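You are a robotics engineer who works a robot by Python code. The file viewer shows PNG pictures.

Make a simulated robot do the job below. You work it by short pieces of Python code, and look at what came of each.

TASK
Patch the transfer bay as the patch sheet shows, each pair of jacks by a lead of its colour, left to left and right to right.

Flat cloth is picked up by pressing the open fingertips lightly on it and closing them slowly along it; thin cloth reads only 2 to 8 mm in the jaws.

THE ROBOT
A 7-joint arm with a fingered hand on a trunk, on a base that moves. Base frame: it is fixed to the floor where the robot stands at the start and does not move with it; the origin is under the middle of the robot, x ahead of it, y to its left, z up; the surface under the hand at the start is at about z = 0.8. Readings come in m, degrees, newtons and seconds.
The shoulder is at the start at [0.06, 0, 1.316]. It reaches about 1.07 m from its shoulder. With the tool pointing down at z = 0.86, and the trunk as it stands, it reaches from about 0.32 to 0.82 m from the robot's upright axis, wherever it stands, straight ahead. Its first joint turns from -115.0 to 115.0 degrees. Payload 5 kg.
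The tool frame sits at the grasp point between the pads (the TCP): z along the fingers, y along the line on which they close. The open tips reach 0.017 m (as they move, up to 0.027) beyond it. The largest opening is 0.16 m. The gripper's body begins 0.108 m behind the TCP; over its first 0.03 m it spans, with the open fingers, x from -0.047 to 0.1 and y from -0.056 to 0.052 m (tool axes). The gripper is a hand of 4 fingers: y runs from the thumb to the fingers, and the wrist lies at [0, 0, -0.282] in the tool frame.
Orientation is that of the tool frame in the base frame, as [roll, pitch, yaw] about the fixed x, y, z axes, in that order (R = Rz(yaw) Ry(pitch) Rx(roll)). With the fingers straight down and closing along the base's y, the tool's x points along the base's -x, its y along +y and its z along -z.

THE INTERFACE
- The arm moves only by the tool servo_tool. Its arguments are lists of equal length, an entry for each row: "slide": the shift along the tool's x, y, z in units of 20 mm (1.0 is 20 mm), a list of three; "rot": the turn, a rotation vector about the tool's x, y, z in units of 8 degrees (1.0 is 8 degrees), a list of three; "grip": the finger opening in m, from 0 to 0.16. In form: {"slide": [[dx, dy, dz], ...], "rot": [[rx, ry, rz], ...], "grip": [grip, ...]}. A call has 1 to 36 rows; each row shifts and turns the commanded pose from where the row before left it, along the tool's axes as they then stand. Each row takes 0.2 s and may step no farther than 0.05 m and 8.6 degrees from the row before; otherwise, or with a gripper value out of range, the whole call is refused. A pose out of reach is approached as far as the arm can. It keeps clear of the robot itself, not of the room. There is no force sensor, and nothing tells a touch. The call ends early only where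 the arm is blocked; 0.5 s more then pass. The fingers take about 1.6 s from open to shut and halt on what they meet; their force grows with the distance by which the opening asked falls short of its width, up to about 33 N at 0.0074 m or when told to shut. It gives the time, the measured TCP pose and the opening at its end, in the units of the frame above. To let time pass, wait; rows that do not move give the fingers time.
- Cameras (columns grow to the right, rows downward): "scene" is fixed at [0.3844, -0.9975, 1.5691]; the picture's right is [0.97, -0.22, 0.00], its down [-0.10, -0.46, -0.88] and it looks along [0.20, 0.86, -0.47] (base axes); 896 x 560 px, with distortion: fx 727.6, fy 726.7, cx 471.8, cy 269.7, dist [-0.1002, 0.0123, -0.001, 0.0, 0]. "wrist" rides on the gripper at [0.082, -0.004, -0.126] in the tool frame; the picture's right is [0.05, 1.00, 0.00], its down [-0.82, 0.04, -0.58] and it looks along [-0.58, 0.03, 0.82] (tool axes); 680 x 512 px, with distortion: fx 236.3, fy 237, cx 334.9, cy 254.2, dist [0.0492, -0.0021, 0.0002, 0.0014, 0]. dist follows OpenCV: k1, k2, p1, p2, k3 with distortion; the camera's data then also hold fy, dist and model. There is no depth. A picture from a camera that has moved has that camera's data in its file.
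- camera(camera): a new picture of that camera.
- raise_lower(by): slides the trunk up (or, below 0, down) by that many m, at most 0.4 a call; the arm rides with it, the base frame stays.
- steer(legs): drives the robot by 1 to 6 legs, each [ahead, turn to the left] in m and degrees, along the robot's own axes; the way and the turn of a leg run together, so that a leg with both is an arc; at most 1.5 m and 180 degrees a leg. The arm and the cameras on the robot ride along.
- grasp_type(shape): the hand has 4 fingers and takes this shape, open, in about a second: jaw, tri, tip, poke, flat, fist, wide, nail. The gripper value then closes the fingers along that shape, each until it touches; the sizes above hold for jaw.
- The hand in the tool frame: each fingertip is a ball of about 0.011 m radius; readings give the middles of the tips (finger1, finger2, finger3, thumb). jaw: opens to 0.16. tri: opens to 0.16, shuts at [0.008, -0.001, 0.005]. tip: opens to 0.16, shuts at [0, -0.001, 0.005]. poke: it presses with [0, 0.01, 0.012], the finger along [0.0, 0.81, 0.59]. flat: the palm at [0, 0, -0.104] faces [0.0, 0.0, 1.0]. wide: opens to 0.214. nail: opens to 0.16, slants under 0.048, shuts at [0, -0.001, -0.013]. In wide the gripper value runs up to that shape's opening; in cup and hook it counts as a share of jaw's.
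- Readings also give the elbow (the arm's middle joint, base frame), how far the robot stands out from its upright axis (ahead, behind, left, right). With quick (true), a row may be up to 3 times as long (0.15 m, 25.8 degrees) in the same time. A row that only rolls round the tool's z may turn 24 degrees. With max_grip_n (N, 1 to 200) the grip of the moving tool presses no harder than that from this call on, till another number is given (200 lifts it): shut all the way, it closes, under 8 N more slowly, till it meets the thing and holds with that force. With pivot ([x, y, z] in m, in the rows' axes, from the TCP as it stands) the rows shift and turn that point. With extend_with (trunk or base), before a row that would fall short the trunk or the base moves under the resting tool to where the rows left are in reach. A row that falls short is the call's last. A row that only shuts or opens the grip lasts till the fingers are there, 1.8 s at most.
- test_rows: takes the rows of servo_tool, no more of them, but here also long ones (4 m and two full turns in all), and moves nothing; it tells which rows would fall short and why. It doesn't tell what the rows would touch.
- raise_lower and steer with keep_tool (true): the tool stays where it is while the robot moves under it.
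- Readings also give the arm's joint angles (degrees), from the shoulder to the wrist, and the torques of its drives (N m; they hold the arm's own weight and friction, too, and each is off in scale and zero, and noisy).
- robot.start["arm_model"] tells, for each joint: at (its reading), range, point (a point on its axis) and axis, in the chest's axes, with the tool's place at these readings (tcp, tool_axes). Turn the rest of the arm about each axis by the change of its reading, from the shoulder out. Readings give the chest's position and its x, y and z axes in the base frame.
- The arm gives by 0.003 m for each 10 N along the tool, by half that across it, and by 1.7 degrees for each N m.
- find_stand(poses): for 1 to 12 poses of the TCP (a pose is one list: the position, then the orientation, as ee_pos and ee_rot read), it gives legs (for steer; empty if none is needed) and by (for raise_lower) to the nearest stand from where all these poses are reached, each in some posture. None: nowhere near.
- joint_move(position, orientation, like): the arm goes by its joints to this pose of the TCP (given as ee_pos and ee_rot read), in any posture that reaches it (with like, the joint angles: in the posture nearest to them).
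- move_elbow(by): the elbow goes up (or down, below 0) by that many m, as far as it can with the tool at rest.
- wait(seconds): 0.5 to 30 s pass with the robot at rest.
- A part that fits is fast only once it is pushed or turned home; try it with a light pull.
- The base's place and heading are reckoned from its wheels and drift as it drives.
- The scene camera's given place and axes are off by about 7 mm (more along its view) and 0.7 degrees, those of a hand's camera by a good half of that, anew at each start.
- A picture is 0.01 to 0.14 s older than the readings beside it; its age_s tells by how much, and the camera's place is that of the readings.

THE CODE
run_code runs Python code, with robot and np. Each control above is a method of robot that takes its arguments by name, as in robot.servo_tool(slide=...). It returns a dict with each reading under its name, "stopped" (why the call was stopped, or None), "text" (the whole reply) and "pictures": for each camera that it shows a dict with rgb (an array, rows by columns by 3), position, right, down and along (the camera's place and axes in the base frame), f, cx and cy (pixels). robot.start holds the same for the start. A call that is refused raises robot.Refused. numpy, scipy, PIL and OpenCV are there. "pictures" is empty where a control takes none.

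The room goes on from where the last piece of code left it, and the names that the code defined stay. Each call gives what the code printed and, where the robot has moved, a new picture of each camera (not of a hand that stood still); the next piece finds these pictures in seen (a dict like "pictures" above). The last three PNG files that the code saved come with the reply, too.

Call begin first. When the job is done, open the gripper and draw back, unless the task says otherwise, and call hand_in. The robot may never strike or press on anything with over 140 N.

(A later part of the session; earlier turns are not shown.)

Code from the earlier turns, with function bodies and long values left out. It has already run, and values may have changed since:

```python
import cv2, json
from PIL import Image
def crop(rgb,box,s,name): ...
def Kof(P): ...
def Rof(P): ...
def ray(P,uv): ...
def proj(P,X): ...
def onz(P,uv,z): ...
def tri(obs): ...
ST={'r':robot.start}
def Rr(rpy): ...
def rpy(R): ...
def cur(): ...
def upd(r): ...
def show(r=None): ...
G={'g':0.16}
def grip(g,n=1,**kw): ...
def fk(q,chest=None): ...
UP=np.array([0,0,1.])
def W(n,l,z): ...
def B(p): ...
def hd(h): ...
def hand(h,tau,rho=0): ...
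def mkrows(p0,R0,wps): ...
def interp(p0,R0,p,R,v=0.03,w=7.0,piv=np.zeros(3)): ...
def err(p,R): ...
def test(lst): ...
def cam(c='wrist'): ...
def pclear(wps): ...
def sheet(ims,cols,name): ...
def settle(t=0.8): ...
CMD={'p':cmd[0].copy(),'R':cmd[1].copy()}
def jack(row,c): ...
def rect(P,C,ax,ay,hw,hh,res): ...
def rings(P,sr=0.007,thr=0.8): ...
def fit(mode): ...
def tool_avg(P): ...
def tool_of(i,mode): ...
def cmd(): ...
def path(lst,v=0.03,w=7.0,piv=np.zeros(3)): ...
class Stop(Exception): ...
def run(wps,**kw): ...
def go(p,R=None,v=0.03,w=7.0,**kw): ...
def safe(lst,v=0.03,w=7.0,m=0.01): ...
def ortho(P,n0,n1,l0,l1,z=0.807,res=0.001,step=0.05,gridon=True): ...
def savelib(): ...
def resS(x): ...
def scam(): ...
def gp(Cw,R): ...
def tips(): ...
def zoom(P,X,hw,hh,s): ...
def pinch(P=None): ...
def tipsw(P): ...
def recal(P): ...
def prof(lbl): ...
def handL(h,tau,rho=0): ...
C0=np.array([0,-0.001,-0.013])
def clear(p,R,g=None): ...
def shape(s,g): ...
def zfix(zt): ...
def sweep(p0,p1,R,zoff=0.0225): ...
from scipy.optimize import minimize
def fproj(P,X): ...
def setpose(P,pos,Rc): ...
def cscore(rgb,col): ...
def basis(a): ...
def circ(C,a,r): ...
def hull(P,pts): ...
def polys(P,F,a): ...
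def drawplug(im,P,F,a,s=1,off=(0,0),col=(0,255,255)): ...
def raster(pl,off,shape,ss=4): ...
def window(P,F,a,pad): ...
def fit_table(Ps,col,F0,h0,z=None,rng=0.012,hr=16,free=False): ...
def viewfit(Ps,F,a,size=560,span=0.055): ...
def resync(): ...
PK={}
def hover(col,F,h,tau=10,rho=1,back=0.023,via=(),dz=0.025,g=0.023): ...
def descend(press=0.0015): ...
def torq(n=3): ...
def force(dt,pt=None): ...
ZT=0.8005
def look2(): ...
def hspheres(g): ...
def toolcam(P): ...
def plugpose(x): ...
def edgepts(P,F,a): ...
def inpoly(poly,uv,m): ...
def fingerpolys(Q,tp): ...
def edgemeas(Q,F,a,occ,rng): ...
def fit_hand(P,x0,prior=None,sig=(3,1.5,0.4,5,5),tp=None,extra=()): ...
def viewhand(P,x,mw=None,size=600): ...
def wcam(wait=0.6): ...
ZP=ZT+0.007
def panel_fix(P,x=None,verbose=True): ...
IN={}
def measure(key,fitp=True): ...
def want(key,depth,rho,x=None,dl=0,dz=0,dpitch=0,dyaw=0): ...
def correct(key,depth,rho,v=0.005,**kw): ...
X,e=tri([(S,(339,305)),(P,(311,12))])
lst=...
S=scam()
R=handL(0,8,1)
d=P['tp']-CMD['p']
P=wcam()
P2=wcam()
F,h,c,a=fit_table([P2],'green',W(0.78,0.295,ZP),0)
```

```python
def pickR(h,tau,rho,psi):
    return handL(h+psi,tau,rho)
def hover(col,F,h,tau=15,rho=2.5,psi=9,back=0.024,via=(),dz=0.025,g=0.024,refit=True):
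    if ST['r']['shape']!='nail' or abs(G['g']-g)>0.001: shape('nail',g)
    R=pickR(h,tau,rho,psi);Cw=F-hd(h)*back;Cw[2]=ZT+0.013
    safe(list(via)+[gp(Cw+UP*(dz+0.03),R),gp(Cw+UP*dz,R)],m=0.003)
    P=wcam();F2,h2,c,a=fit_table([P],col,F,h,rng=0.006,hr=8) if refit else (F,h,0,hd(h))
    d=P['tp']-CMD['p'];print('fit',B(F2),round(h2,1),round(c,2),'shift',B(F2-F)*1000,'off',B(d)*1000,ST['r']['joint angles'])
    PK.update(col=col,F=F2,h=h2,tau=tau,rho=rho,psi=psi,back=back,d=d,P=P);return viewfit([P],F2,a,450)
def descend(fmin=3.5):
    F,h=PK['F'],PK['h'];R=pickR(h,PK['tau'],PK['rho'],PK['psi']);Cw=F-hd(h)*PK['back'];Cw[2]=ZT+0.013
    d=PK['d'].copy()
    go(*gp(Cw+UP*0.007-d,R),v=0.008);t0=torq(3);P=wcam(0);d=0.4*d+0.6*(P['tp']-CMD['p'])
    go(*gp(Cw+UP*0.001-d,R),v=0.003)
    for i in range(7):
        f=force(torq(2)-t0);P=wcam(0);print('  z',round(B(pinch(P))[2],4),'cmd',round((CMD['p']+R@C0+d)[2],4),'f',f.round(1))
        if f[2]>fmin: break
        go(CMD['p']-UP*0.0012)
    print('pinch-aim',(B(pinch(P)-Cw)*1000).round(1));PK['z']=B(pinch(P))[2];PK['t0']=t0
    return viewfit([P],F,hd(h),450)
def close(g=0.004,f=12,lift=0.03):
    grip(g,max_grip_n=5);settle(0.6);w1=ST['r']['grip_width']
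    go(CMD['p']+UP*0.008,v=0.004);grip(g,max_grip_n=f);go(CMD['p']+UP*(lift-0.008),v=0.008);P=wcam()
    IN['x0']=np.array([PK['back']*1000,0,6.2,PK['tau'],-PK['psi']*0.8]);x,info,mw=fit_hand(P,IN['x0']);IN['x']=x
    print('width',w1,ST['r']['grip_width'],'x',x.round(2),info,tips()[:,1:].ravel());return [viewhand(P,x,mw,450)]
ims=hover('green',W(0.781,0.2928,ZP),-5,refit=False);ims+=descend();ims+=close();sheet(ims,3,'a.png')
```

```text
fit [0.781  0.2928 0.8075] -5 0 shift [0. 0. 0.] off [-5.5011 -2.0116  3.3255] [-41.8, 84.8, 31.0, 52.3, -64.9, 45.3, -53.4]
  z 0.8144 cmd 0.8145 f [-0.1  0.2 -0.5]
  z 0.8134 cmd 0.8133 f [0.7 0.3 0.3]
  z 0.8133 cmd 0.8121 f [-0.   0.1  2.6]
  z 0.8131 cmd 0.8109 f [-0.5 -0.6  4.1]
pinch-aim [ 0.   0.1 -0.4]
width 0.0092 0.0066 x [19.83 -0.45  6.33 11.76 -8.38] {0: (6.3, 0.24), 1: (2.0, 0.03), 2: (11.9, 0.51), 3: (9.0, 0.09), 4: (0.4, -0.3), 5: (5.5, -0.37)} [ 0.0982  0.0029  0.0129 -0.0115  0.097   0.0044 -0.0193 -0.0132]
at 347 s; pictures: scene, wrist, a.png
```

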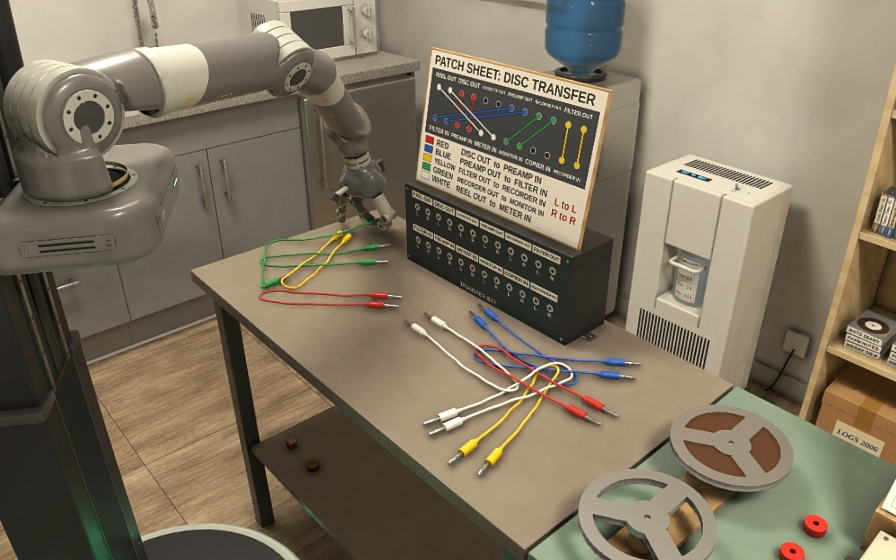

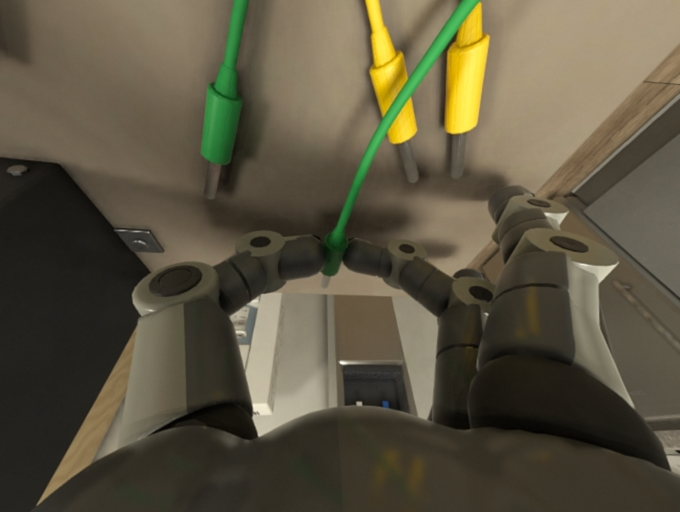

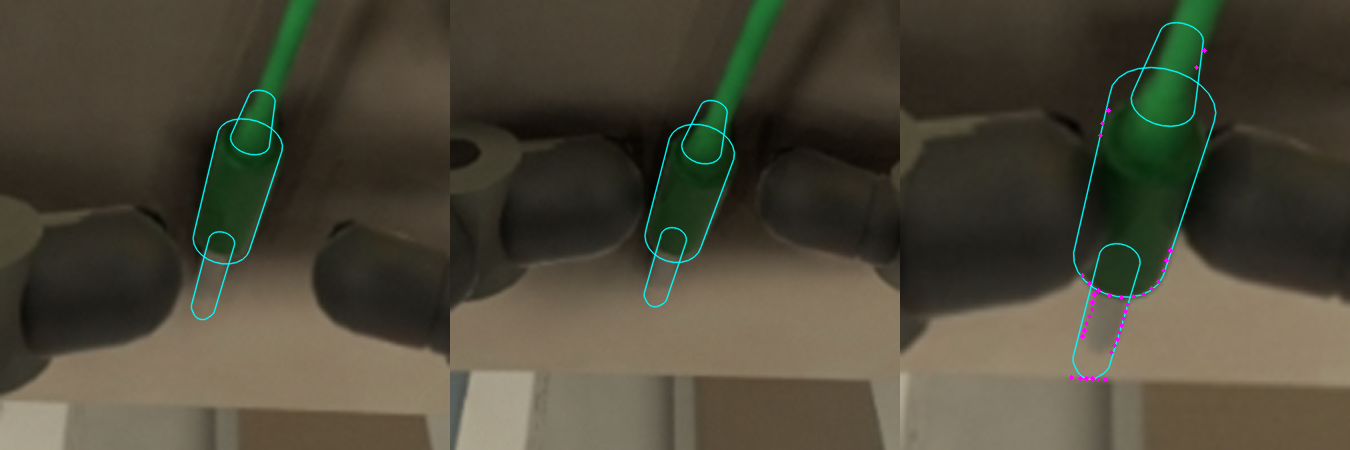

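```python
def putdown(drop=0.03):
    go(CMD['p']-UP*(drop-0.0055),v=0.006);grip(0.021,max_grip_n=200);go(CMD['p']+UP*0.05,v=0.012)
putdown()
safe([(W(0.6,0.2,0.97),handL(0,10)),(W(0.52,-0.12,0.95),handL(0,0))])
def elbow_up():
    r=upd(robot.move_elbow(by=0.3));return r['elbow']
print(elbow_up());shape('tip',0.005);P=wcam();S=scam()
PL_={}
for nm,col,n,l,h in (('WAn','white',0.562,-0.105,88),('WAf','white',0.610,-0.108,90),('BAn','blue',0.676,-0.158,75),('BAf','blue',0.713,-0.153,78)):
    F,h,c,a=fit_table([S],col,W(n,l,ZP),h,rng=0.009);PL_[nm]=(F,h);print(nm,B(F),h,c)
Image.fromarray(ortho(S,0.33,0.85,-0.62,0.1,res=0.0006)).save('a.png')
```

```text
[0.3394, 0.0631, 1.5835]
WAn [ 0.568  -0.1007  0.8075] 81.11958000575704 -0.026662147150362425
WAf [ 0.6118 -0.1073  0.8075] 86.41652016516905 -0.3963675914394813
BAn [ 0.6756 -0.1635  0.8075] 73.83580864481577 -0.593322915228981
BAf [ 0.7101 -0.1562  0.8075] 77.66438499848246 -0.6615240056932469
at 362 s; pictures: scene, wrist, a.png
```

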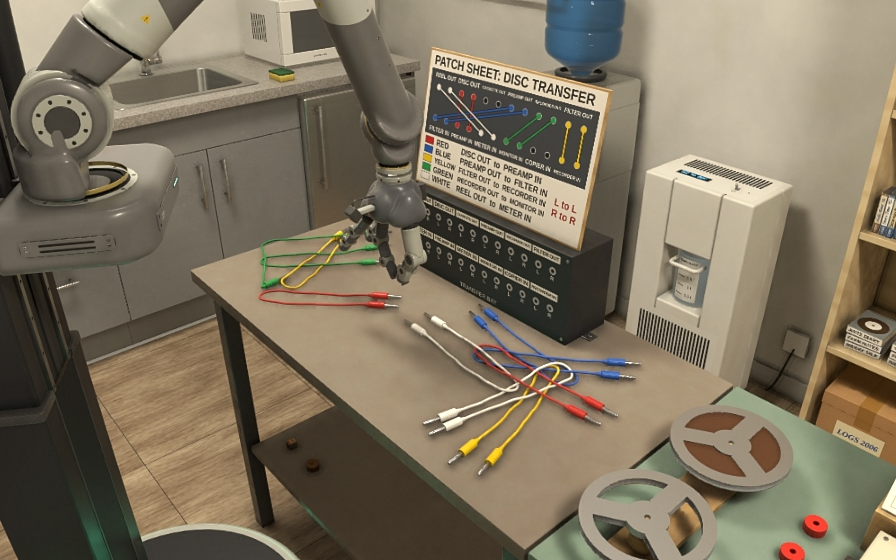

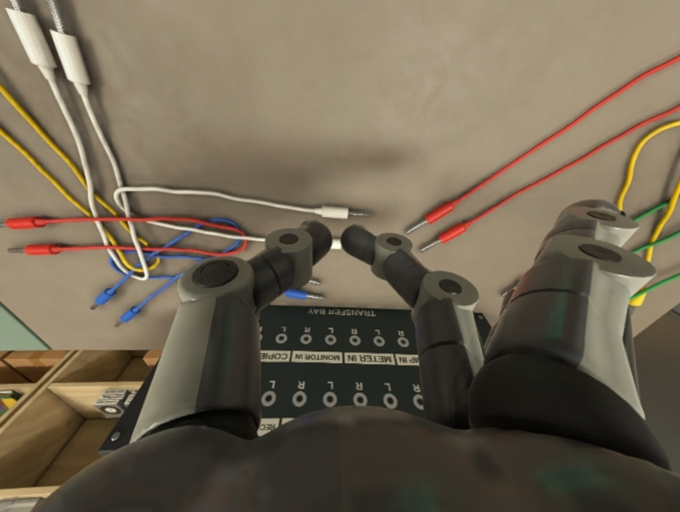

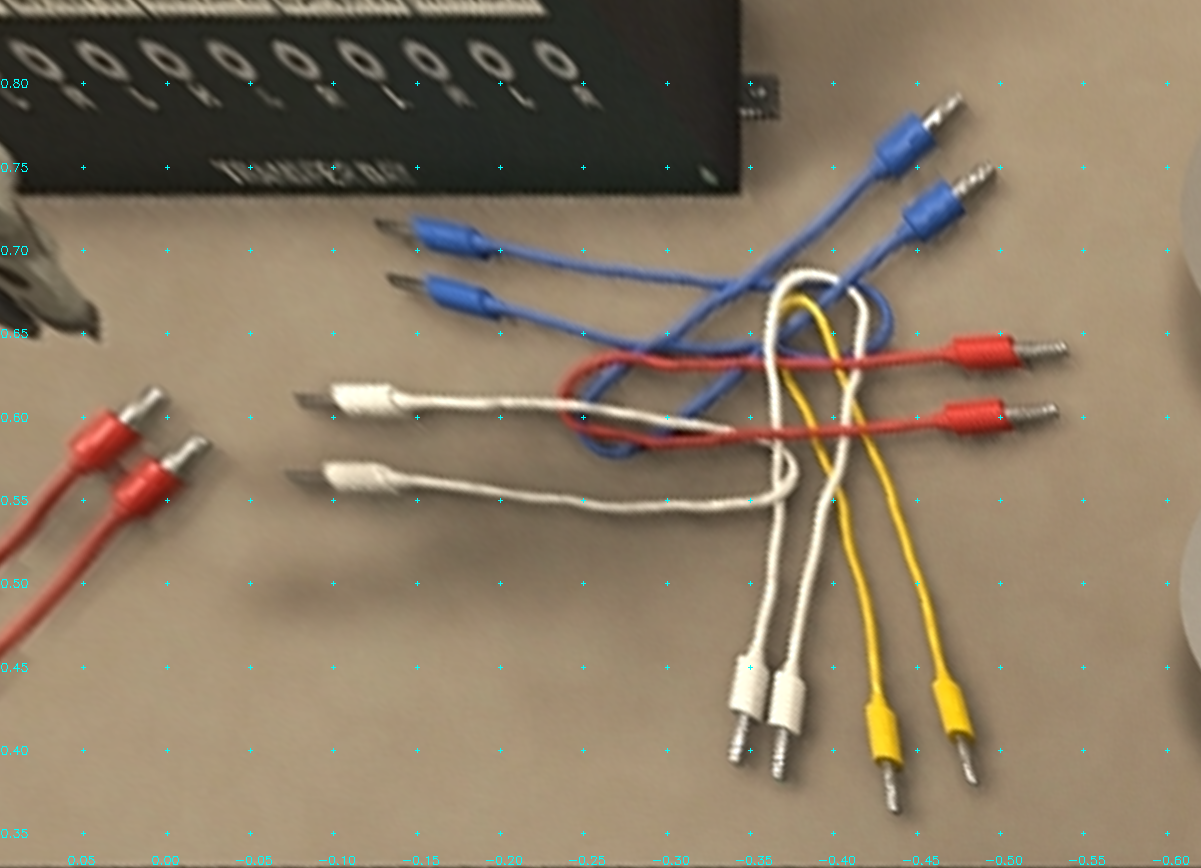

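```python
_cs=cscore
def cscore(rgb,col):
    if col!='white': return _cs(rgb,col)
    v=rgb.min(2).astype(np.float32);mx=rgb.max(2).astype(np.float32);m=np.median(v)
    return np.clip((v/m-1.15)/0.45,0,1)*np.clip((v/(mx+1)-0.6)/0.15,0,1)
def sweep(pts,R,z=0.824,up=0.05,via=()):
    Ps=[W(p[0],p[1],z) for p in pts];A=Ps[0]
    safe(list(via)+[(A+UP*0.035,R)],m=0.002);P=wcam();d=np.clip((P['tp']-CMD['p'])*0.8,-0.005,0.005)
    t0=torq(2);go(A-d,R,v=0.006);f=force(torq(2)-t0,CMD['p']);P1=wcam(0);print('down',B(P1['tp']-A)*1000,'f',f.round(1))
    if f[2]>8: go(A+UP*0.03,R);raise Stop('landed on something')
    run(path([(p-d,R) for p in Ps[1:]],v=0.007));P2=wcam(0.5)
    back=(Ps[-2]-Ps[-1]);back*=0.004/np.linalg.norm(back)
    go(Ps[-1]-d+back,R);go(Ps[-1]+back+UP*up,R,v=0.02)
    return [P1['rgb'][80:380,150:550],P2['rgb'][80:380,150:550]]
ims=sweep([(0.587,-0.122),(0.53,-0.128),(0.47,-0.145)],handL(5,0))
ims+=sweep([(0.634,-0.126),(0.59,-0.128),(0.545,-0.143)],handL(5,0))
sheet(ims,2,'a.png');show()
```

```text
down [-1.2118 -0.0645  0.8332] f [ 0.3 -0.7 -0.6]
down [ 0.8893 -1.0192  6.761 ] f [ 3.2  1.1 12.3]
Traceback (most recent call last):
  File "code37", line 17, in <module>
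    ims+=sweep([(0.634,-0.126),(0.59,-0.128),(0.545,-0.143)],handL(5,0))
         ~~~~~^^^^^^^^^^^^^^^^^^^^^^^^^^^^^^^^^^^^^^^^^^^^^^^^^^^^^^^^^^
  File "code37", line 11, in sweep
    if f[2]>8: go(A+UP*0.03,R);raise Stop('landed on something')
                               ^^^^^^^^^^^^^^^^^^^^^^^^^^^^^^^^^
Stop: landed on something
at 381 s; pictures: scene, wrist
```

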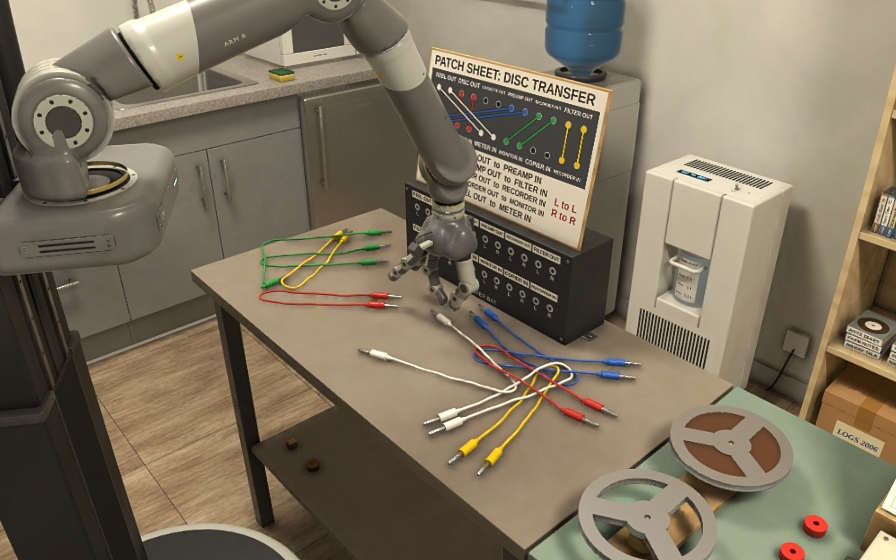

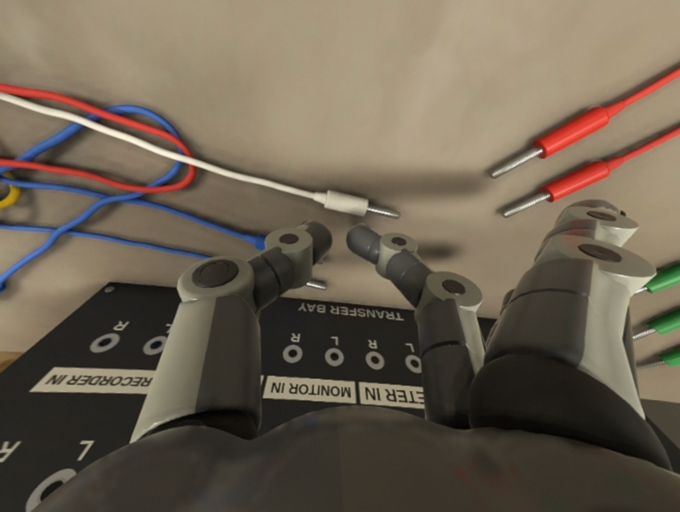

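```python
P=wcam();print(ST['r']['grip_width'],tips())
X=onz(P,[(367,207),(328,200)],ZP);print(B(X))
v=B(X[0]-X[1]);F,h,c,a=fit_table([P],'white',X[0],np.degrees(np.arctan2(v[1],v[0])),rng=0.006);print(B(F),h,c)
sheet([ortho(P,0.5,0.75,-0.35,0.0,res=0.0005),ortho(scam(),0.5,0.75,-0.35,0.0,res=0.0005)],2,'a.png')
```

```text
0.0058 [[ 0.0302  0.1248 -0.0156]
 [ 0.0001  0.013   0.0063]
 [-0.0304  0.125  -0.0157]
 [-0.0001 -0.0145  0.0044]]
[[ 0.6236 -0.1063  0.8075]
 [ 0.622  -0.1378  0.8075]]
[ 0.6243 -0.1082  0.8075] 83.84478895522074 -0.9315757898240087
at 382 s; pictures: scene, wrist, a.png
```

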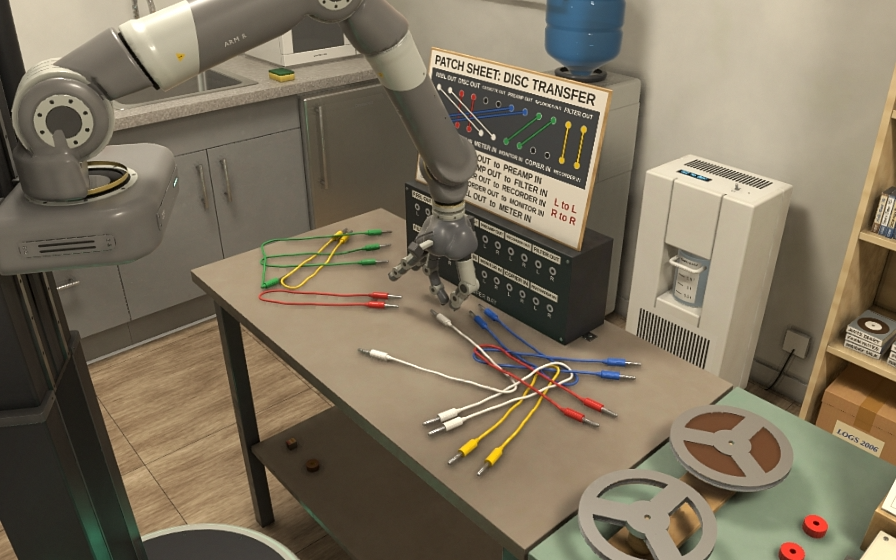

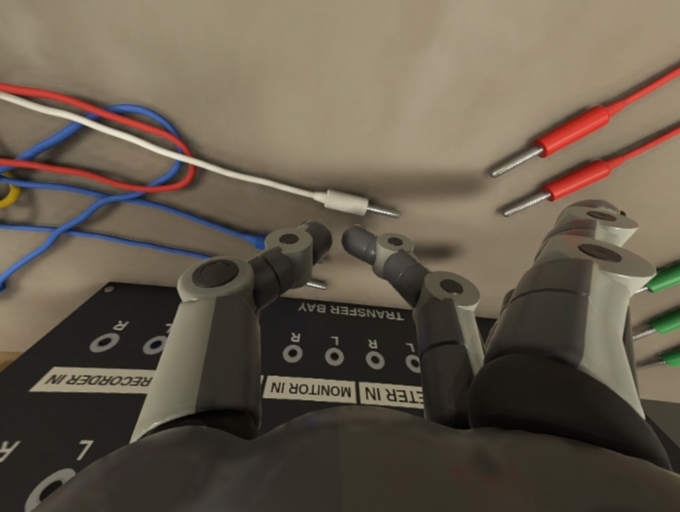

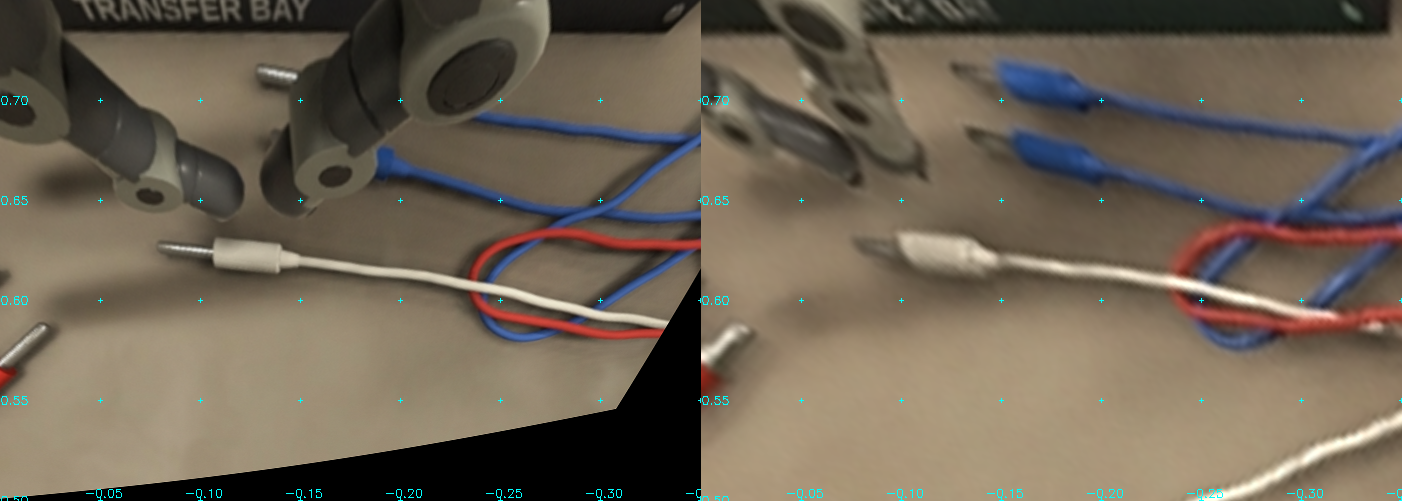

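```python
ims=sweep([(0.648,-0.122),(0.59,-0.125),(0.54,-0.143)],handL(5,0))
S=scam()
for nm in('BAn','BAf'):
    F,h,c,a=fit_table([S],'blue',*PL_[nm],rng=0.003,hr=0);PL_[nm]=(F,h);print(nm,B(F),h,c)
m=B((PL_['BAn'][0]+PL_['BAf'][0])/2-hd(76)*0.016);print(m)
ims+=sweep([(m[0]-0.0015,m[1]),(0.66,-0.175),(0.628,-0.183)],handL(2,10),z=0.8235)
sheet(ims,2,'a.png');show()
Image.fromarray(ortho(wcam(),0.42,0.75,-0.42,0.0,res=0.0005)).save('b.png')
```

```text
down [-0.1101 -2.2337  0.5324] f [-0.1  0.1 -0.6]
BAn [ 0.6758 -0.1639  0.8075] 73.29369438366788 -0.5928213982479114
BAf [ 0.7103 -0.1562  0.8075] 77.158572414143 -0.6522187347395616
[ 0.6892 -0.1756  0.8075]
down [0.0401 0.3395 0.0478] f [ 0.5 -0.  -0.6]
t 402.7 p [0.6389, 0.1504, 0.8704] [179.8, 10.5, -148.1] g 0.0058 q [-4.8, 59.0, 10.4, 97.1, -23.0, 17.8, -99.5]
at 403 s; pictures: scene, wrist, a.png, b.png
```

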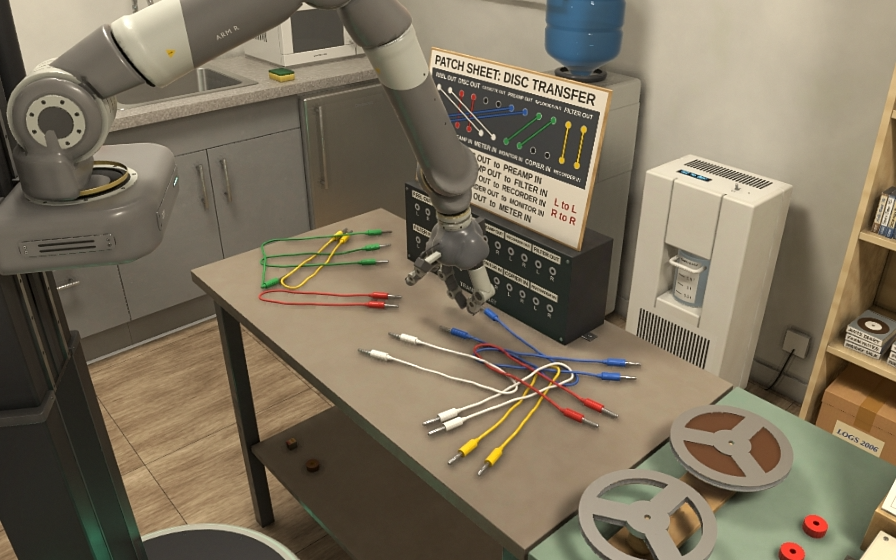

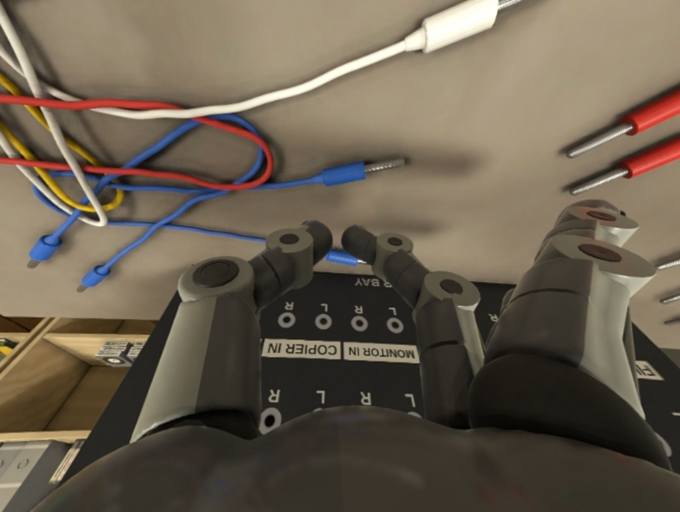

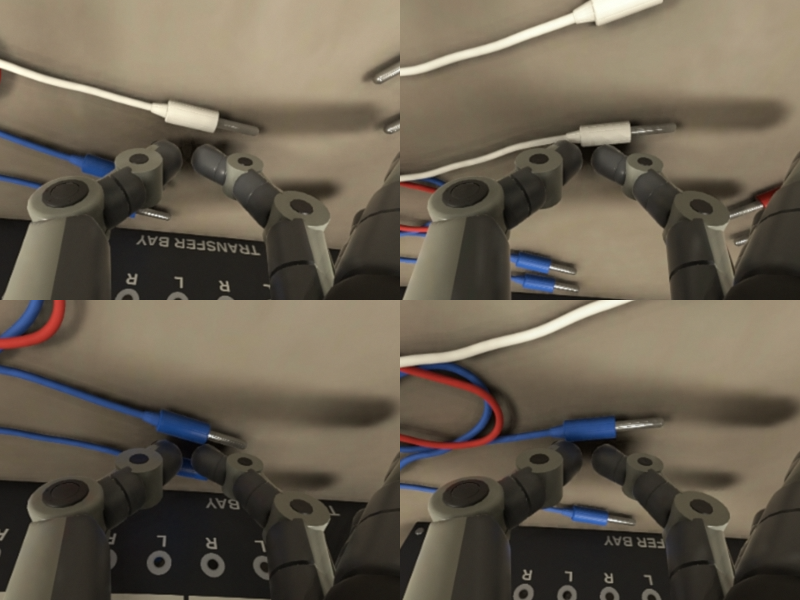

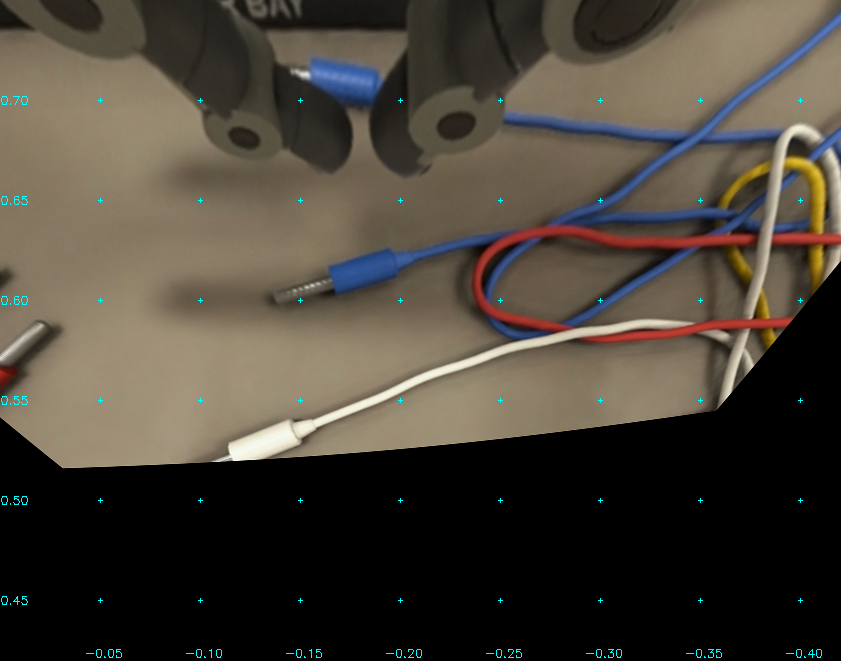

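```python
P=wcam(0);F,h,c,a=fit_table([P],'blue',W(0.61,-0.166,ZP),106,rng=0.006);print(B(F),h,c)
go(W(0.56,-0.18,0.93),handL(10,5));print(elbow_up());shape('nail',0.024)
Cw=F-a*0.025;Cw[2]=0.8135;R=pickR(h,12,3,10)
t=test([(W(0.58,-0.18,0.92),handL(60,5)),gp(Cw+UP*0.05,R),gp(Cw,R)]);print(t)
print(clear(*gp(Cw,R))[:8])
```

```text
[ 0.6095 -0.1662  0.8075] 106.80823245840544 -1.2193041502751714
[0.371, 0.0094, 1.5509]
would fall short: row 2, 3 (row 2: joint 7 at its end (1 is at the shoulder); short by 0.041 m and 30.0 degrees; another posture of the arm reaches the last pose; with extend_with the robot looks for a place from which the rows are in reach)
fingertips at the last pose, as now bent (base frame): [[0.584, 0.02, 0.814], [0.619, 0.124, 0.815], [0.537, 0.056, 0.823], [0.643, 0.16, 0.813]]
[(np.float64(0.0007730800898544388), 'th/table'), (np.float64(0.0012149016488204323), 'thk/table'), (np.float64(0.002279255866388552), 'fi/table'), (np.float64(0.0032899989616688163), 's1/table'), (np.float64(0.007628698058401495), 'fik/table'), (np.float64(0.015747604265951343), 's3/table'), (np.float64(0.03327864303757355), 'thk2/table'), (np.float64(0.0355006610138915), 'thk2/bay')]
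at 409 s; pictures: scene, wrist
```

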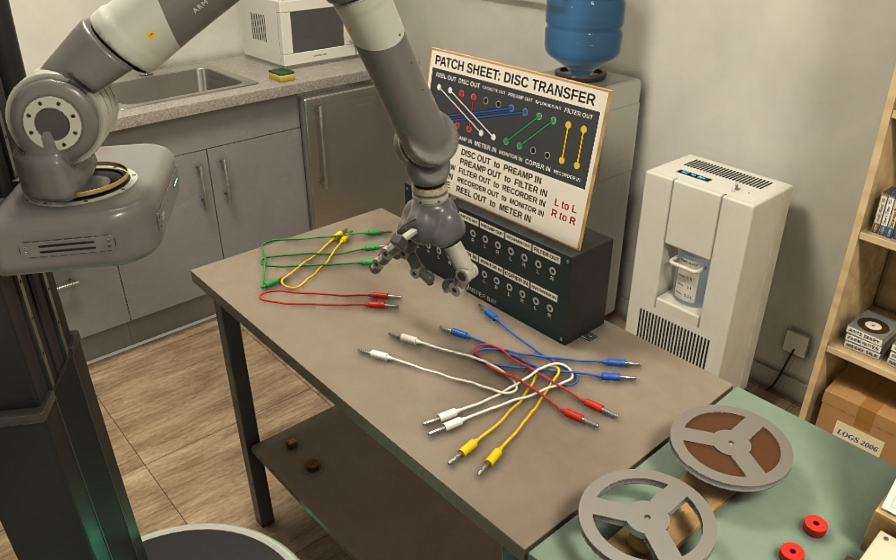

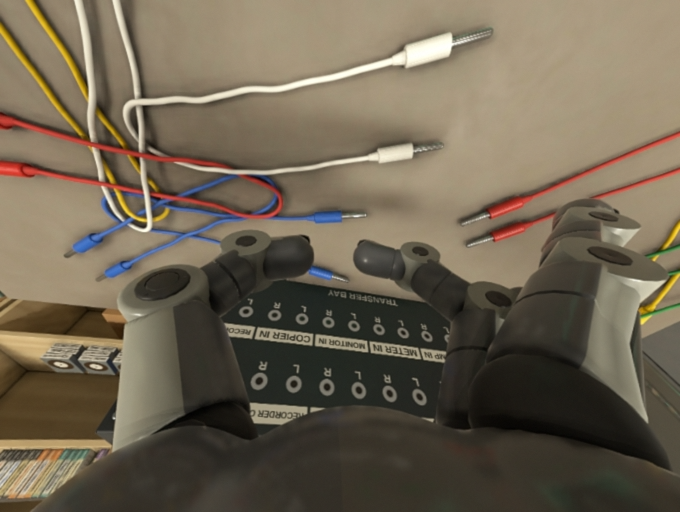

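```python
def turn(p,h0,h1,tau=0,p1=None):
    n=int(max(1,np.ceil(abs(h1-h0)/80)));p1=p if p1 is None else p1
    return [(p+(p1-p)*i/n,handL(h0+(h1-h0)*i/n,tau)) for i in range(1,n+1)]
def pitchscan(P,x0,col):
    Q=toolcam(P);F,a=plugpose(x0);off,win=window(Q,F,a,22);sc=cscore(win,col)
    occ=raster(fingerpolys(Q,P['tips']),off,sc.shape,2);wt=1-occ
    def cost(x):
        m=raster(polys(Q,*plugpose(x))[:2],off,sc.shape,2);return (wt*m*(m-2*sc)).sum()
    best=None
    for dp in(-8,0,8):
        z=np.array([x0[0],0,x0[3]+dp,x0[4]]);f=lambda z:cost([z[0],z[1],x0[2],z[2],z[3]])
        s=minimize(f,z,method='Nelder-Mead',options=dict(initial_simplex=np.vstack([z,z+np.diag([2,1,4,3])]),xatol=0.1,fatol=0.1))
        if best is None or s.fun<best.fun: best=s
    z=best.x;return np.array([z[0],z[1],x0[2],z[2],z[3]])
def fit_multi(P,x0,prior=None,dps=(-12,-8,-4,0,4,8),sig=(2.0,1.5,0.4,8,5)):
    out=[];prior=np.array(x0 if prior is None else prior,float)
    for dp in dps:
        x=np.array(x0,float);x[3]+=dp;x,info,mw=fit_hand(P,x,prior=prior,sig=sig)
        Q=mw[0];F,a=plugpose(x);m,n,w,tag=edgemeas(Q,F,a,fingerpolys(Q,P['tips']),1.5);r=((fproj(Q,edgepts(Q,F,a)[0][:,0])-m)*n).sum(1)
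        sc=(w*np.exp(-0.5*(r/0.55)**2)*np.where(np.isin(tag,(3,4,5)),1.5,1)).sum()-0.5*(((x-prior)/sig)**2).sum();out.append((sc,x,info,mw))
    out.sort(key=lambda o:-o[0]);print('  cands',[(round(float(o[0]),1),round(float(o[1][0]),1),round(float(o[1][3]),1)) for o in out])
    return out[0][1:]
def close(g=0.0,f=16,lift=0.03):
    grip(g,max_grip_n=5);settle(0.6);w1=ST['r']['grip_width']
    go(CMD['p']+UP*0.008,v=0.004);grip(g,max_grip_n=f);go(CMD['p']+UP*(lift-0.008),v=0.008);P=wcam()
    IN['x0']=np.array([PK['back']*1000+1,0,6.2,PK['tau'],-PK['psi']*0.8]);x,info,mw=fit_multi(P,IN['x0'],dps=(-4,0,4));IN['x']=x;IN['x0'][0]=0.5*(IN['x0'][0]+x[0])
    print('width',w1,ST['r']['grip_width'],'x',x.round(2),info);return [viewhand(P,x,mw,450)]
def hspheres(g):
    sp=(.096,.004) if G['g']<0.006 and ST['r']['shape']=='nail' else (.124,-.014)
    return [('th',(0,-0.012-g/2,-0.014),.012),('fi',(0,0.011+g/2,-0.012),.011),('thk',(0,-0.040-g/2,-0.018),.014),('fik',(0,0.039+g/2,-0.017),.012),
     ('thk2',(0,-0.063-g/2.5,-0.055),.019),('fik2',(0,0.06+g/2.5,-0.055),.014),('s1',(.03,)+sp,.011),('s3',(-.03,)+sp,.011),
     ('s1k',(.03,.075,-.06),.013),('s3k',(-.03,.075,-.06),.013),('body',(0,0.01,-.135),.047),('body2',(0,-0.02,-.135),.04),('box',(-.040,0,-.115),.0085),('cam',(.085,0,-.125),.02),('wr',(0,0,-.282),.06)]
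ims=hover('blue',F,h,tau=12,rho=3,psi=10,back=0.025,via=turn(W(0.55,-0.19,0.93),10,-240));ims+=descend();sheet(ims,3,'a.png')
```

```text
fit [ 0.6078 -0.1657  0.8075] 107.4 -1.03 shift [-1.683   0.4741  0.    ] off [-1.6518 -2.6878 -0.4249] [-35.1, 81.3, -40.6, 73.5, 40.8, 70.3, 81.9]
  z 0.8154 cmd 0.8145 f [0.3 0.  0. ]
  z 0.8135 cmd 0.8133 f [ 0.3  0.  -0.4]
  z 0.8136 cmd 0.8121 f [0.7 0.2 0.8]
  z 0.8134 cmd 0.8109 f [0.8 0.5 2.4]
  z 0.8125 cmd 0.8097 f [-0.5  0.6  4.8]
pinch-aim [-0.1  1.1 -1. ]
at 429 s; pictures: scene, wrist, a.png
```

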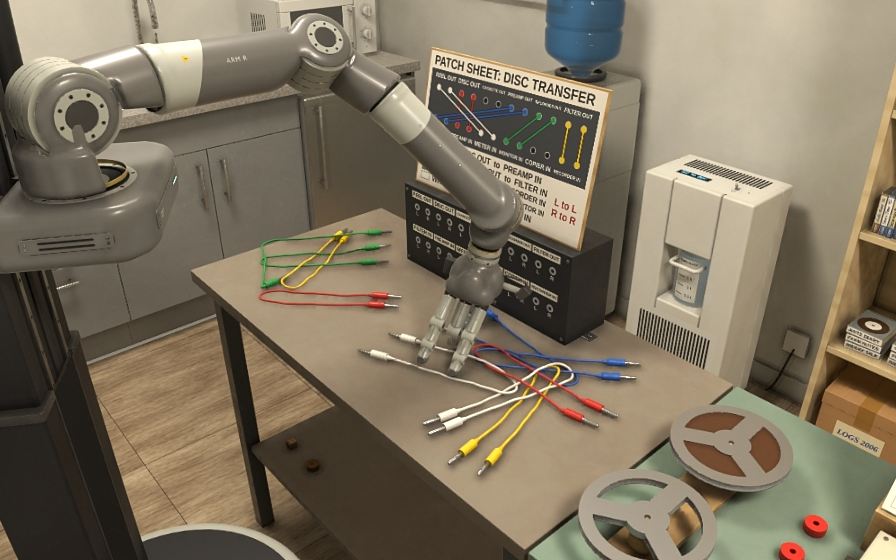

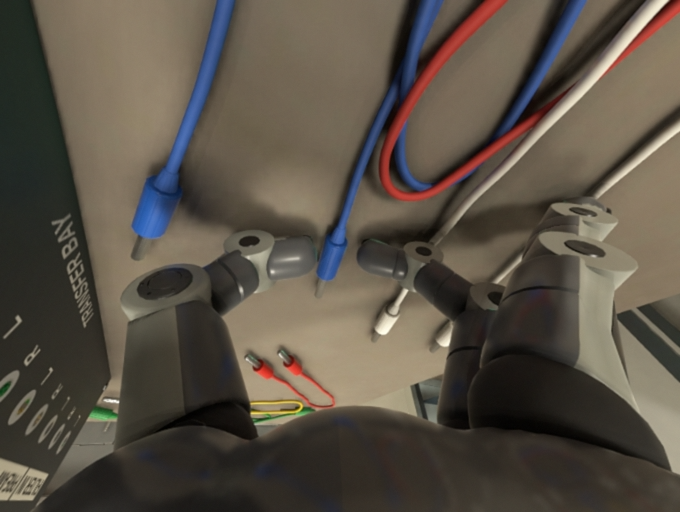

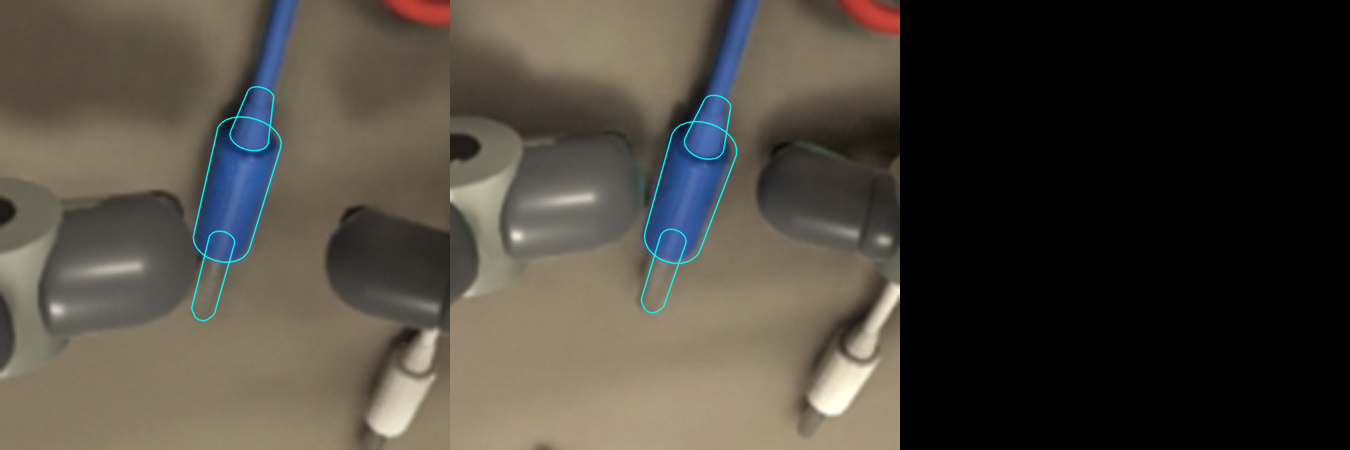

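```python
ims=close(lift=0.04)
R=CMD['R']
safe([gp(W(0.60,-0.05,0.875),R),gp(W(0.57,0.12,0.9),R)],v=0.012)
P=wcam();x,info,mw=fit_multi(P,IN['x'],IN['x0'],dps=(-4,0,4));print(x.round(2),ST['r']['grip_width']);ims.append(viewhand(P,x,mw,450));sheet(ims,2,'a.png')
```

```text
cands [(41.1, 26.6, 13.4), (40.2, 24.5, 8.2), (39.7, 24.6, 8.5)]
width 0.0082 0.0054 x [26.64 -0.86  6.28 13.38 -4.79] {0: (5.0, 0.28), 1: (3.0, -0.57), 2: (15.2, 0.17), 3: (10.0, 0.08), 4: (3.0, 0.29), 5: (3.3, -0.36)}
  cands [(43.6, 25.8, 11.5), (40.9, 24.7, 8.0), (40.7, 25.1, 9.2)]
[25.82 -0.71  6.29 11.47 -4.84] 0.0053
at 441 s; pictures: scene, wrist, a.png
```

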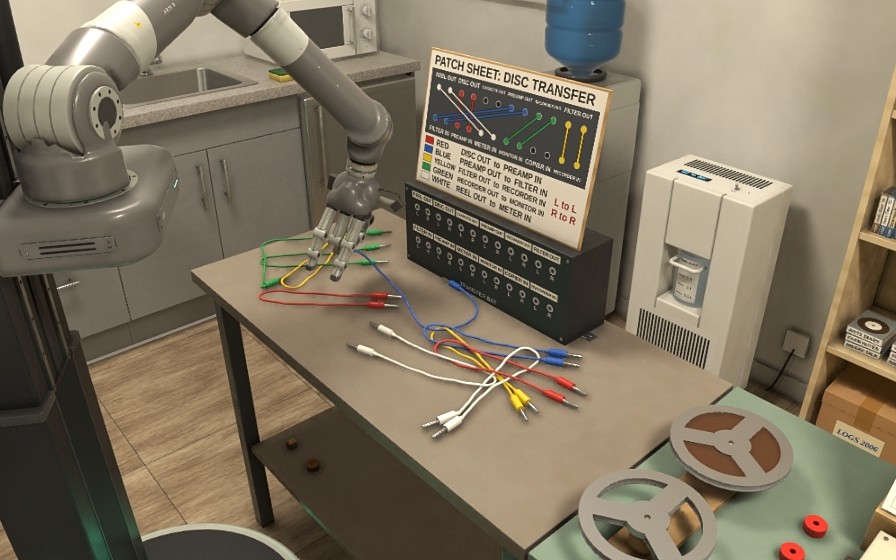

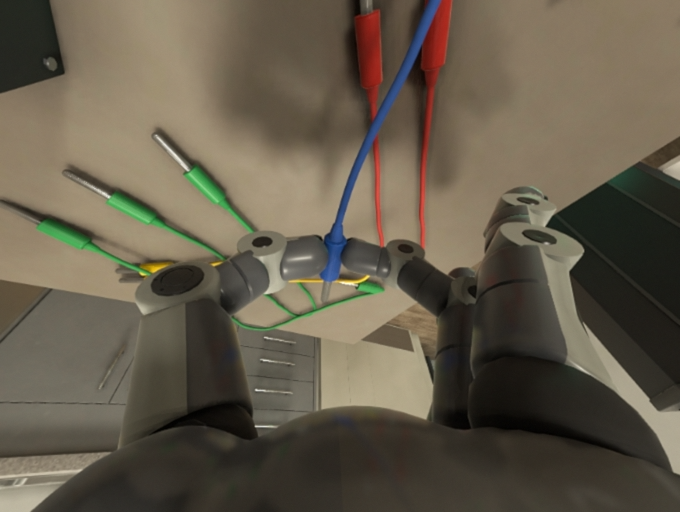

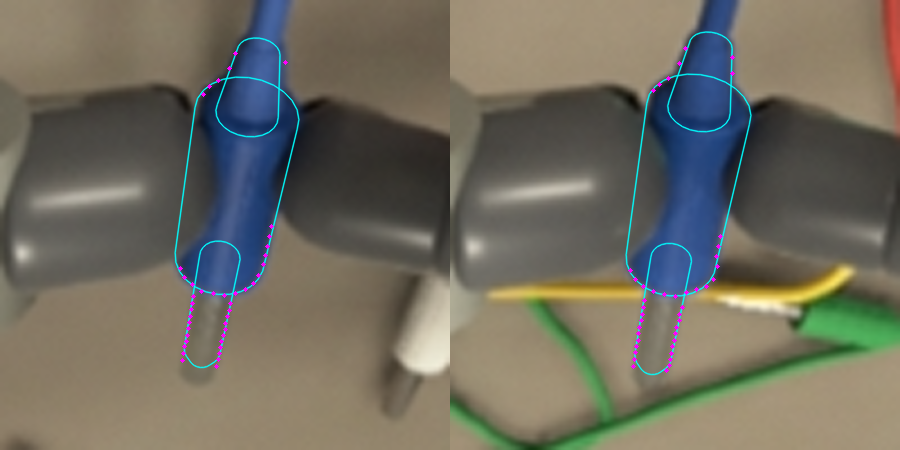

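```python
def savg(n=1):
    return scam()
S=scam();Image.fromarray(ortho(S,0.35,0.75,-0.5,0.1,res=0.0005)).save('a.png')
im,off=zoom(S,W(0.57,-0.17,0.81),70,55,9);Image.fromarray(im).save('b.png')
```

```text
at 441 s; pictures: a.png, b.png
```

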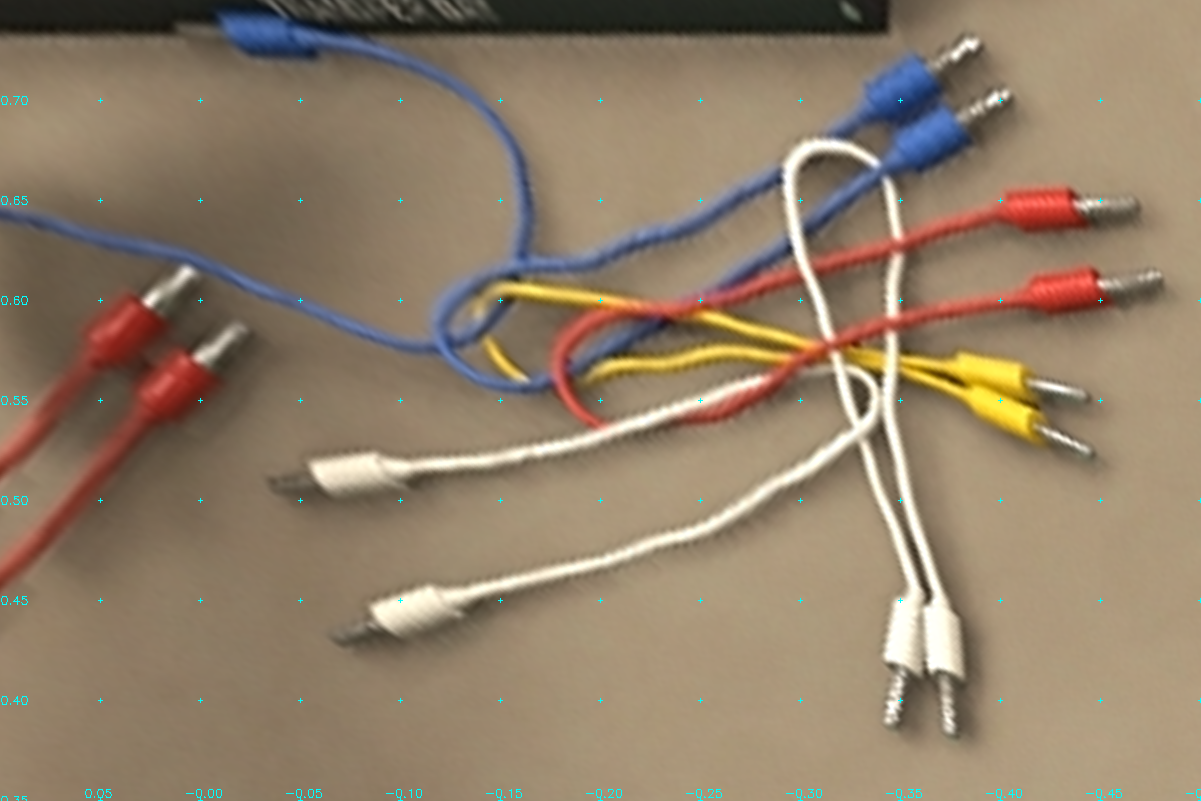

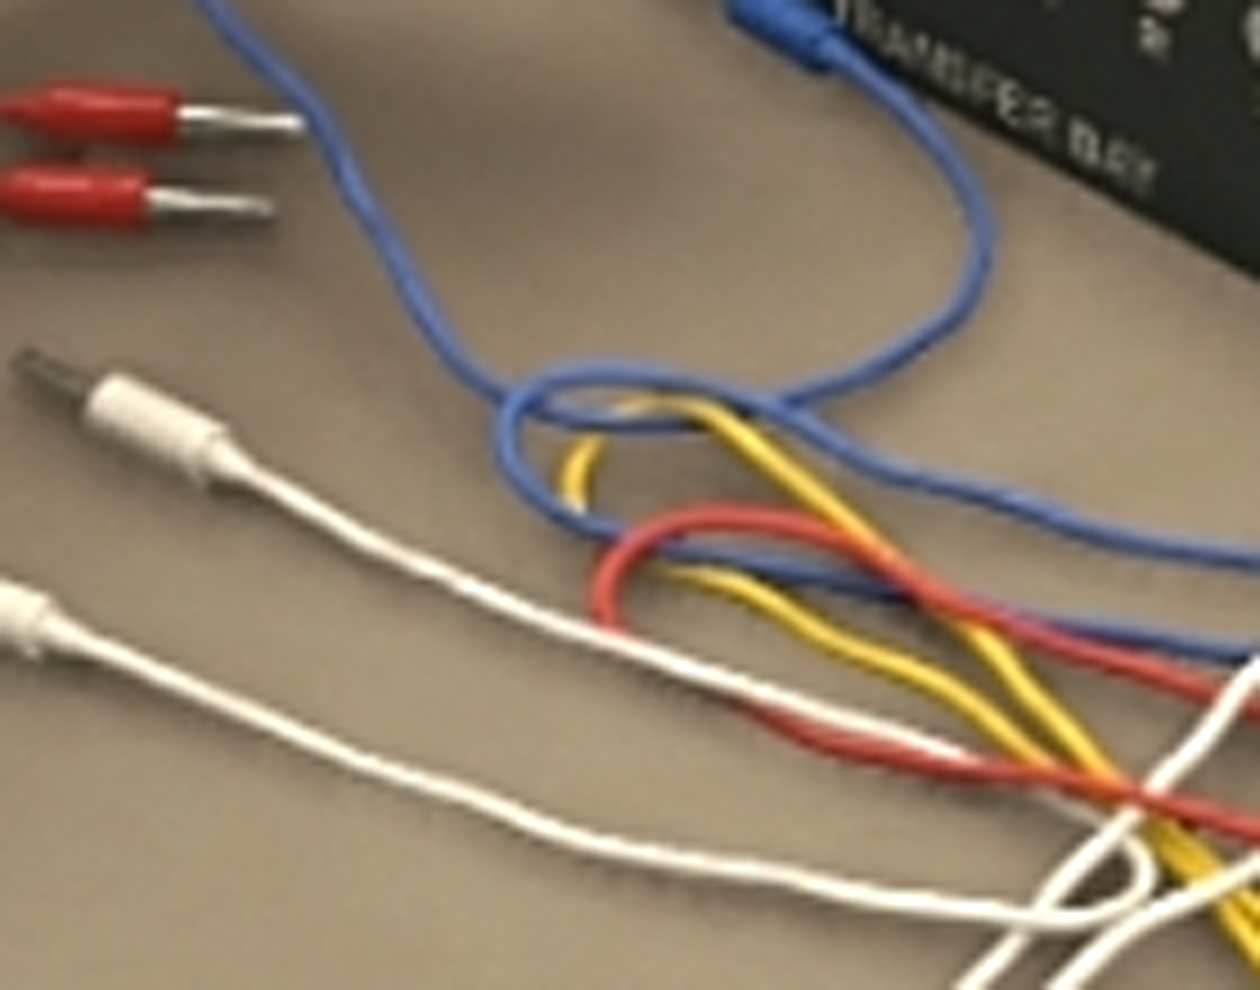

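```python
ims=[]
for n,l,z in ((0.57,0.03,1.03),(0.57,-0.04,1.15),(0.57,-0.04,1.27)):
    safe([gp(W(n,l,z),R)],v=0.012);settle(0.5);S=scam();ims.append(cv2.resize(S['rgb'][60:460,330:650],None,fx=1.7,fy=1.7,interpolation=cv2.INTER_CUBIC))
sheet(ims,3,'a.png');show()
```

```text
t 451.5 p [0.5119, 0.2439, 1.2588] [177.0, 12.0, -33.5] g 0.0043 q [-64.3, 32.1, -56.4, 92.7, 2.5, 98.6, 94.3]
at 451 s; pictures: scene, wrist, a.png
```

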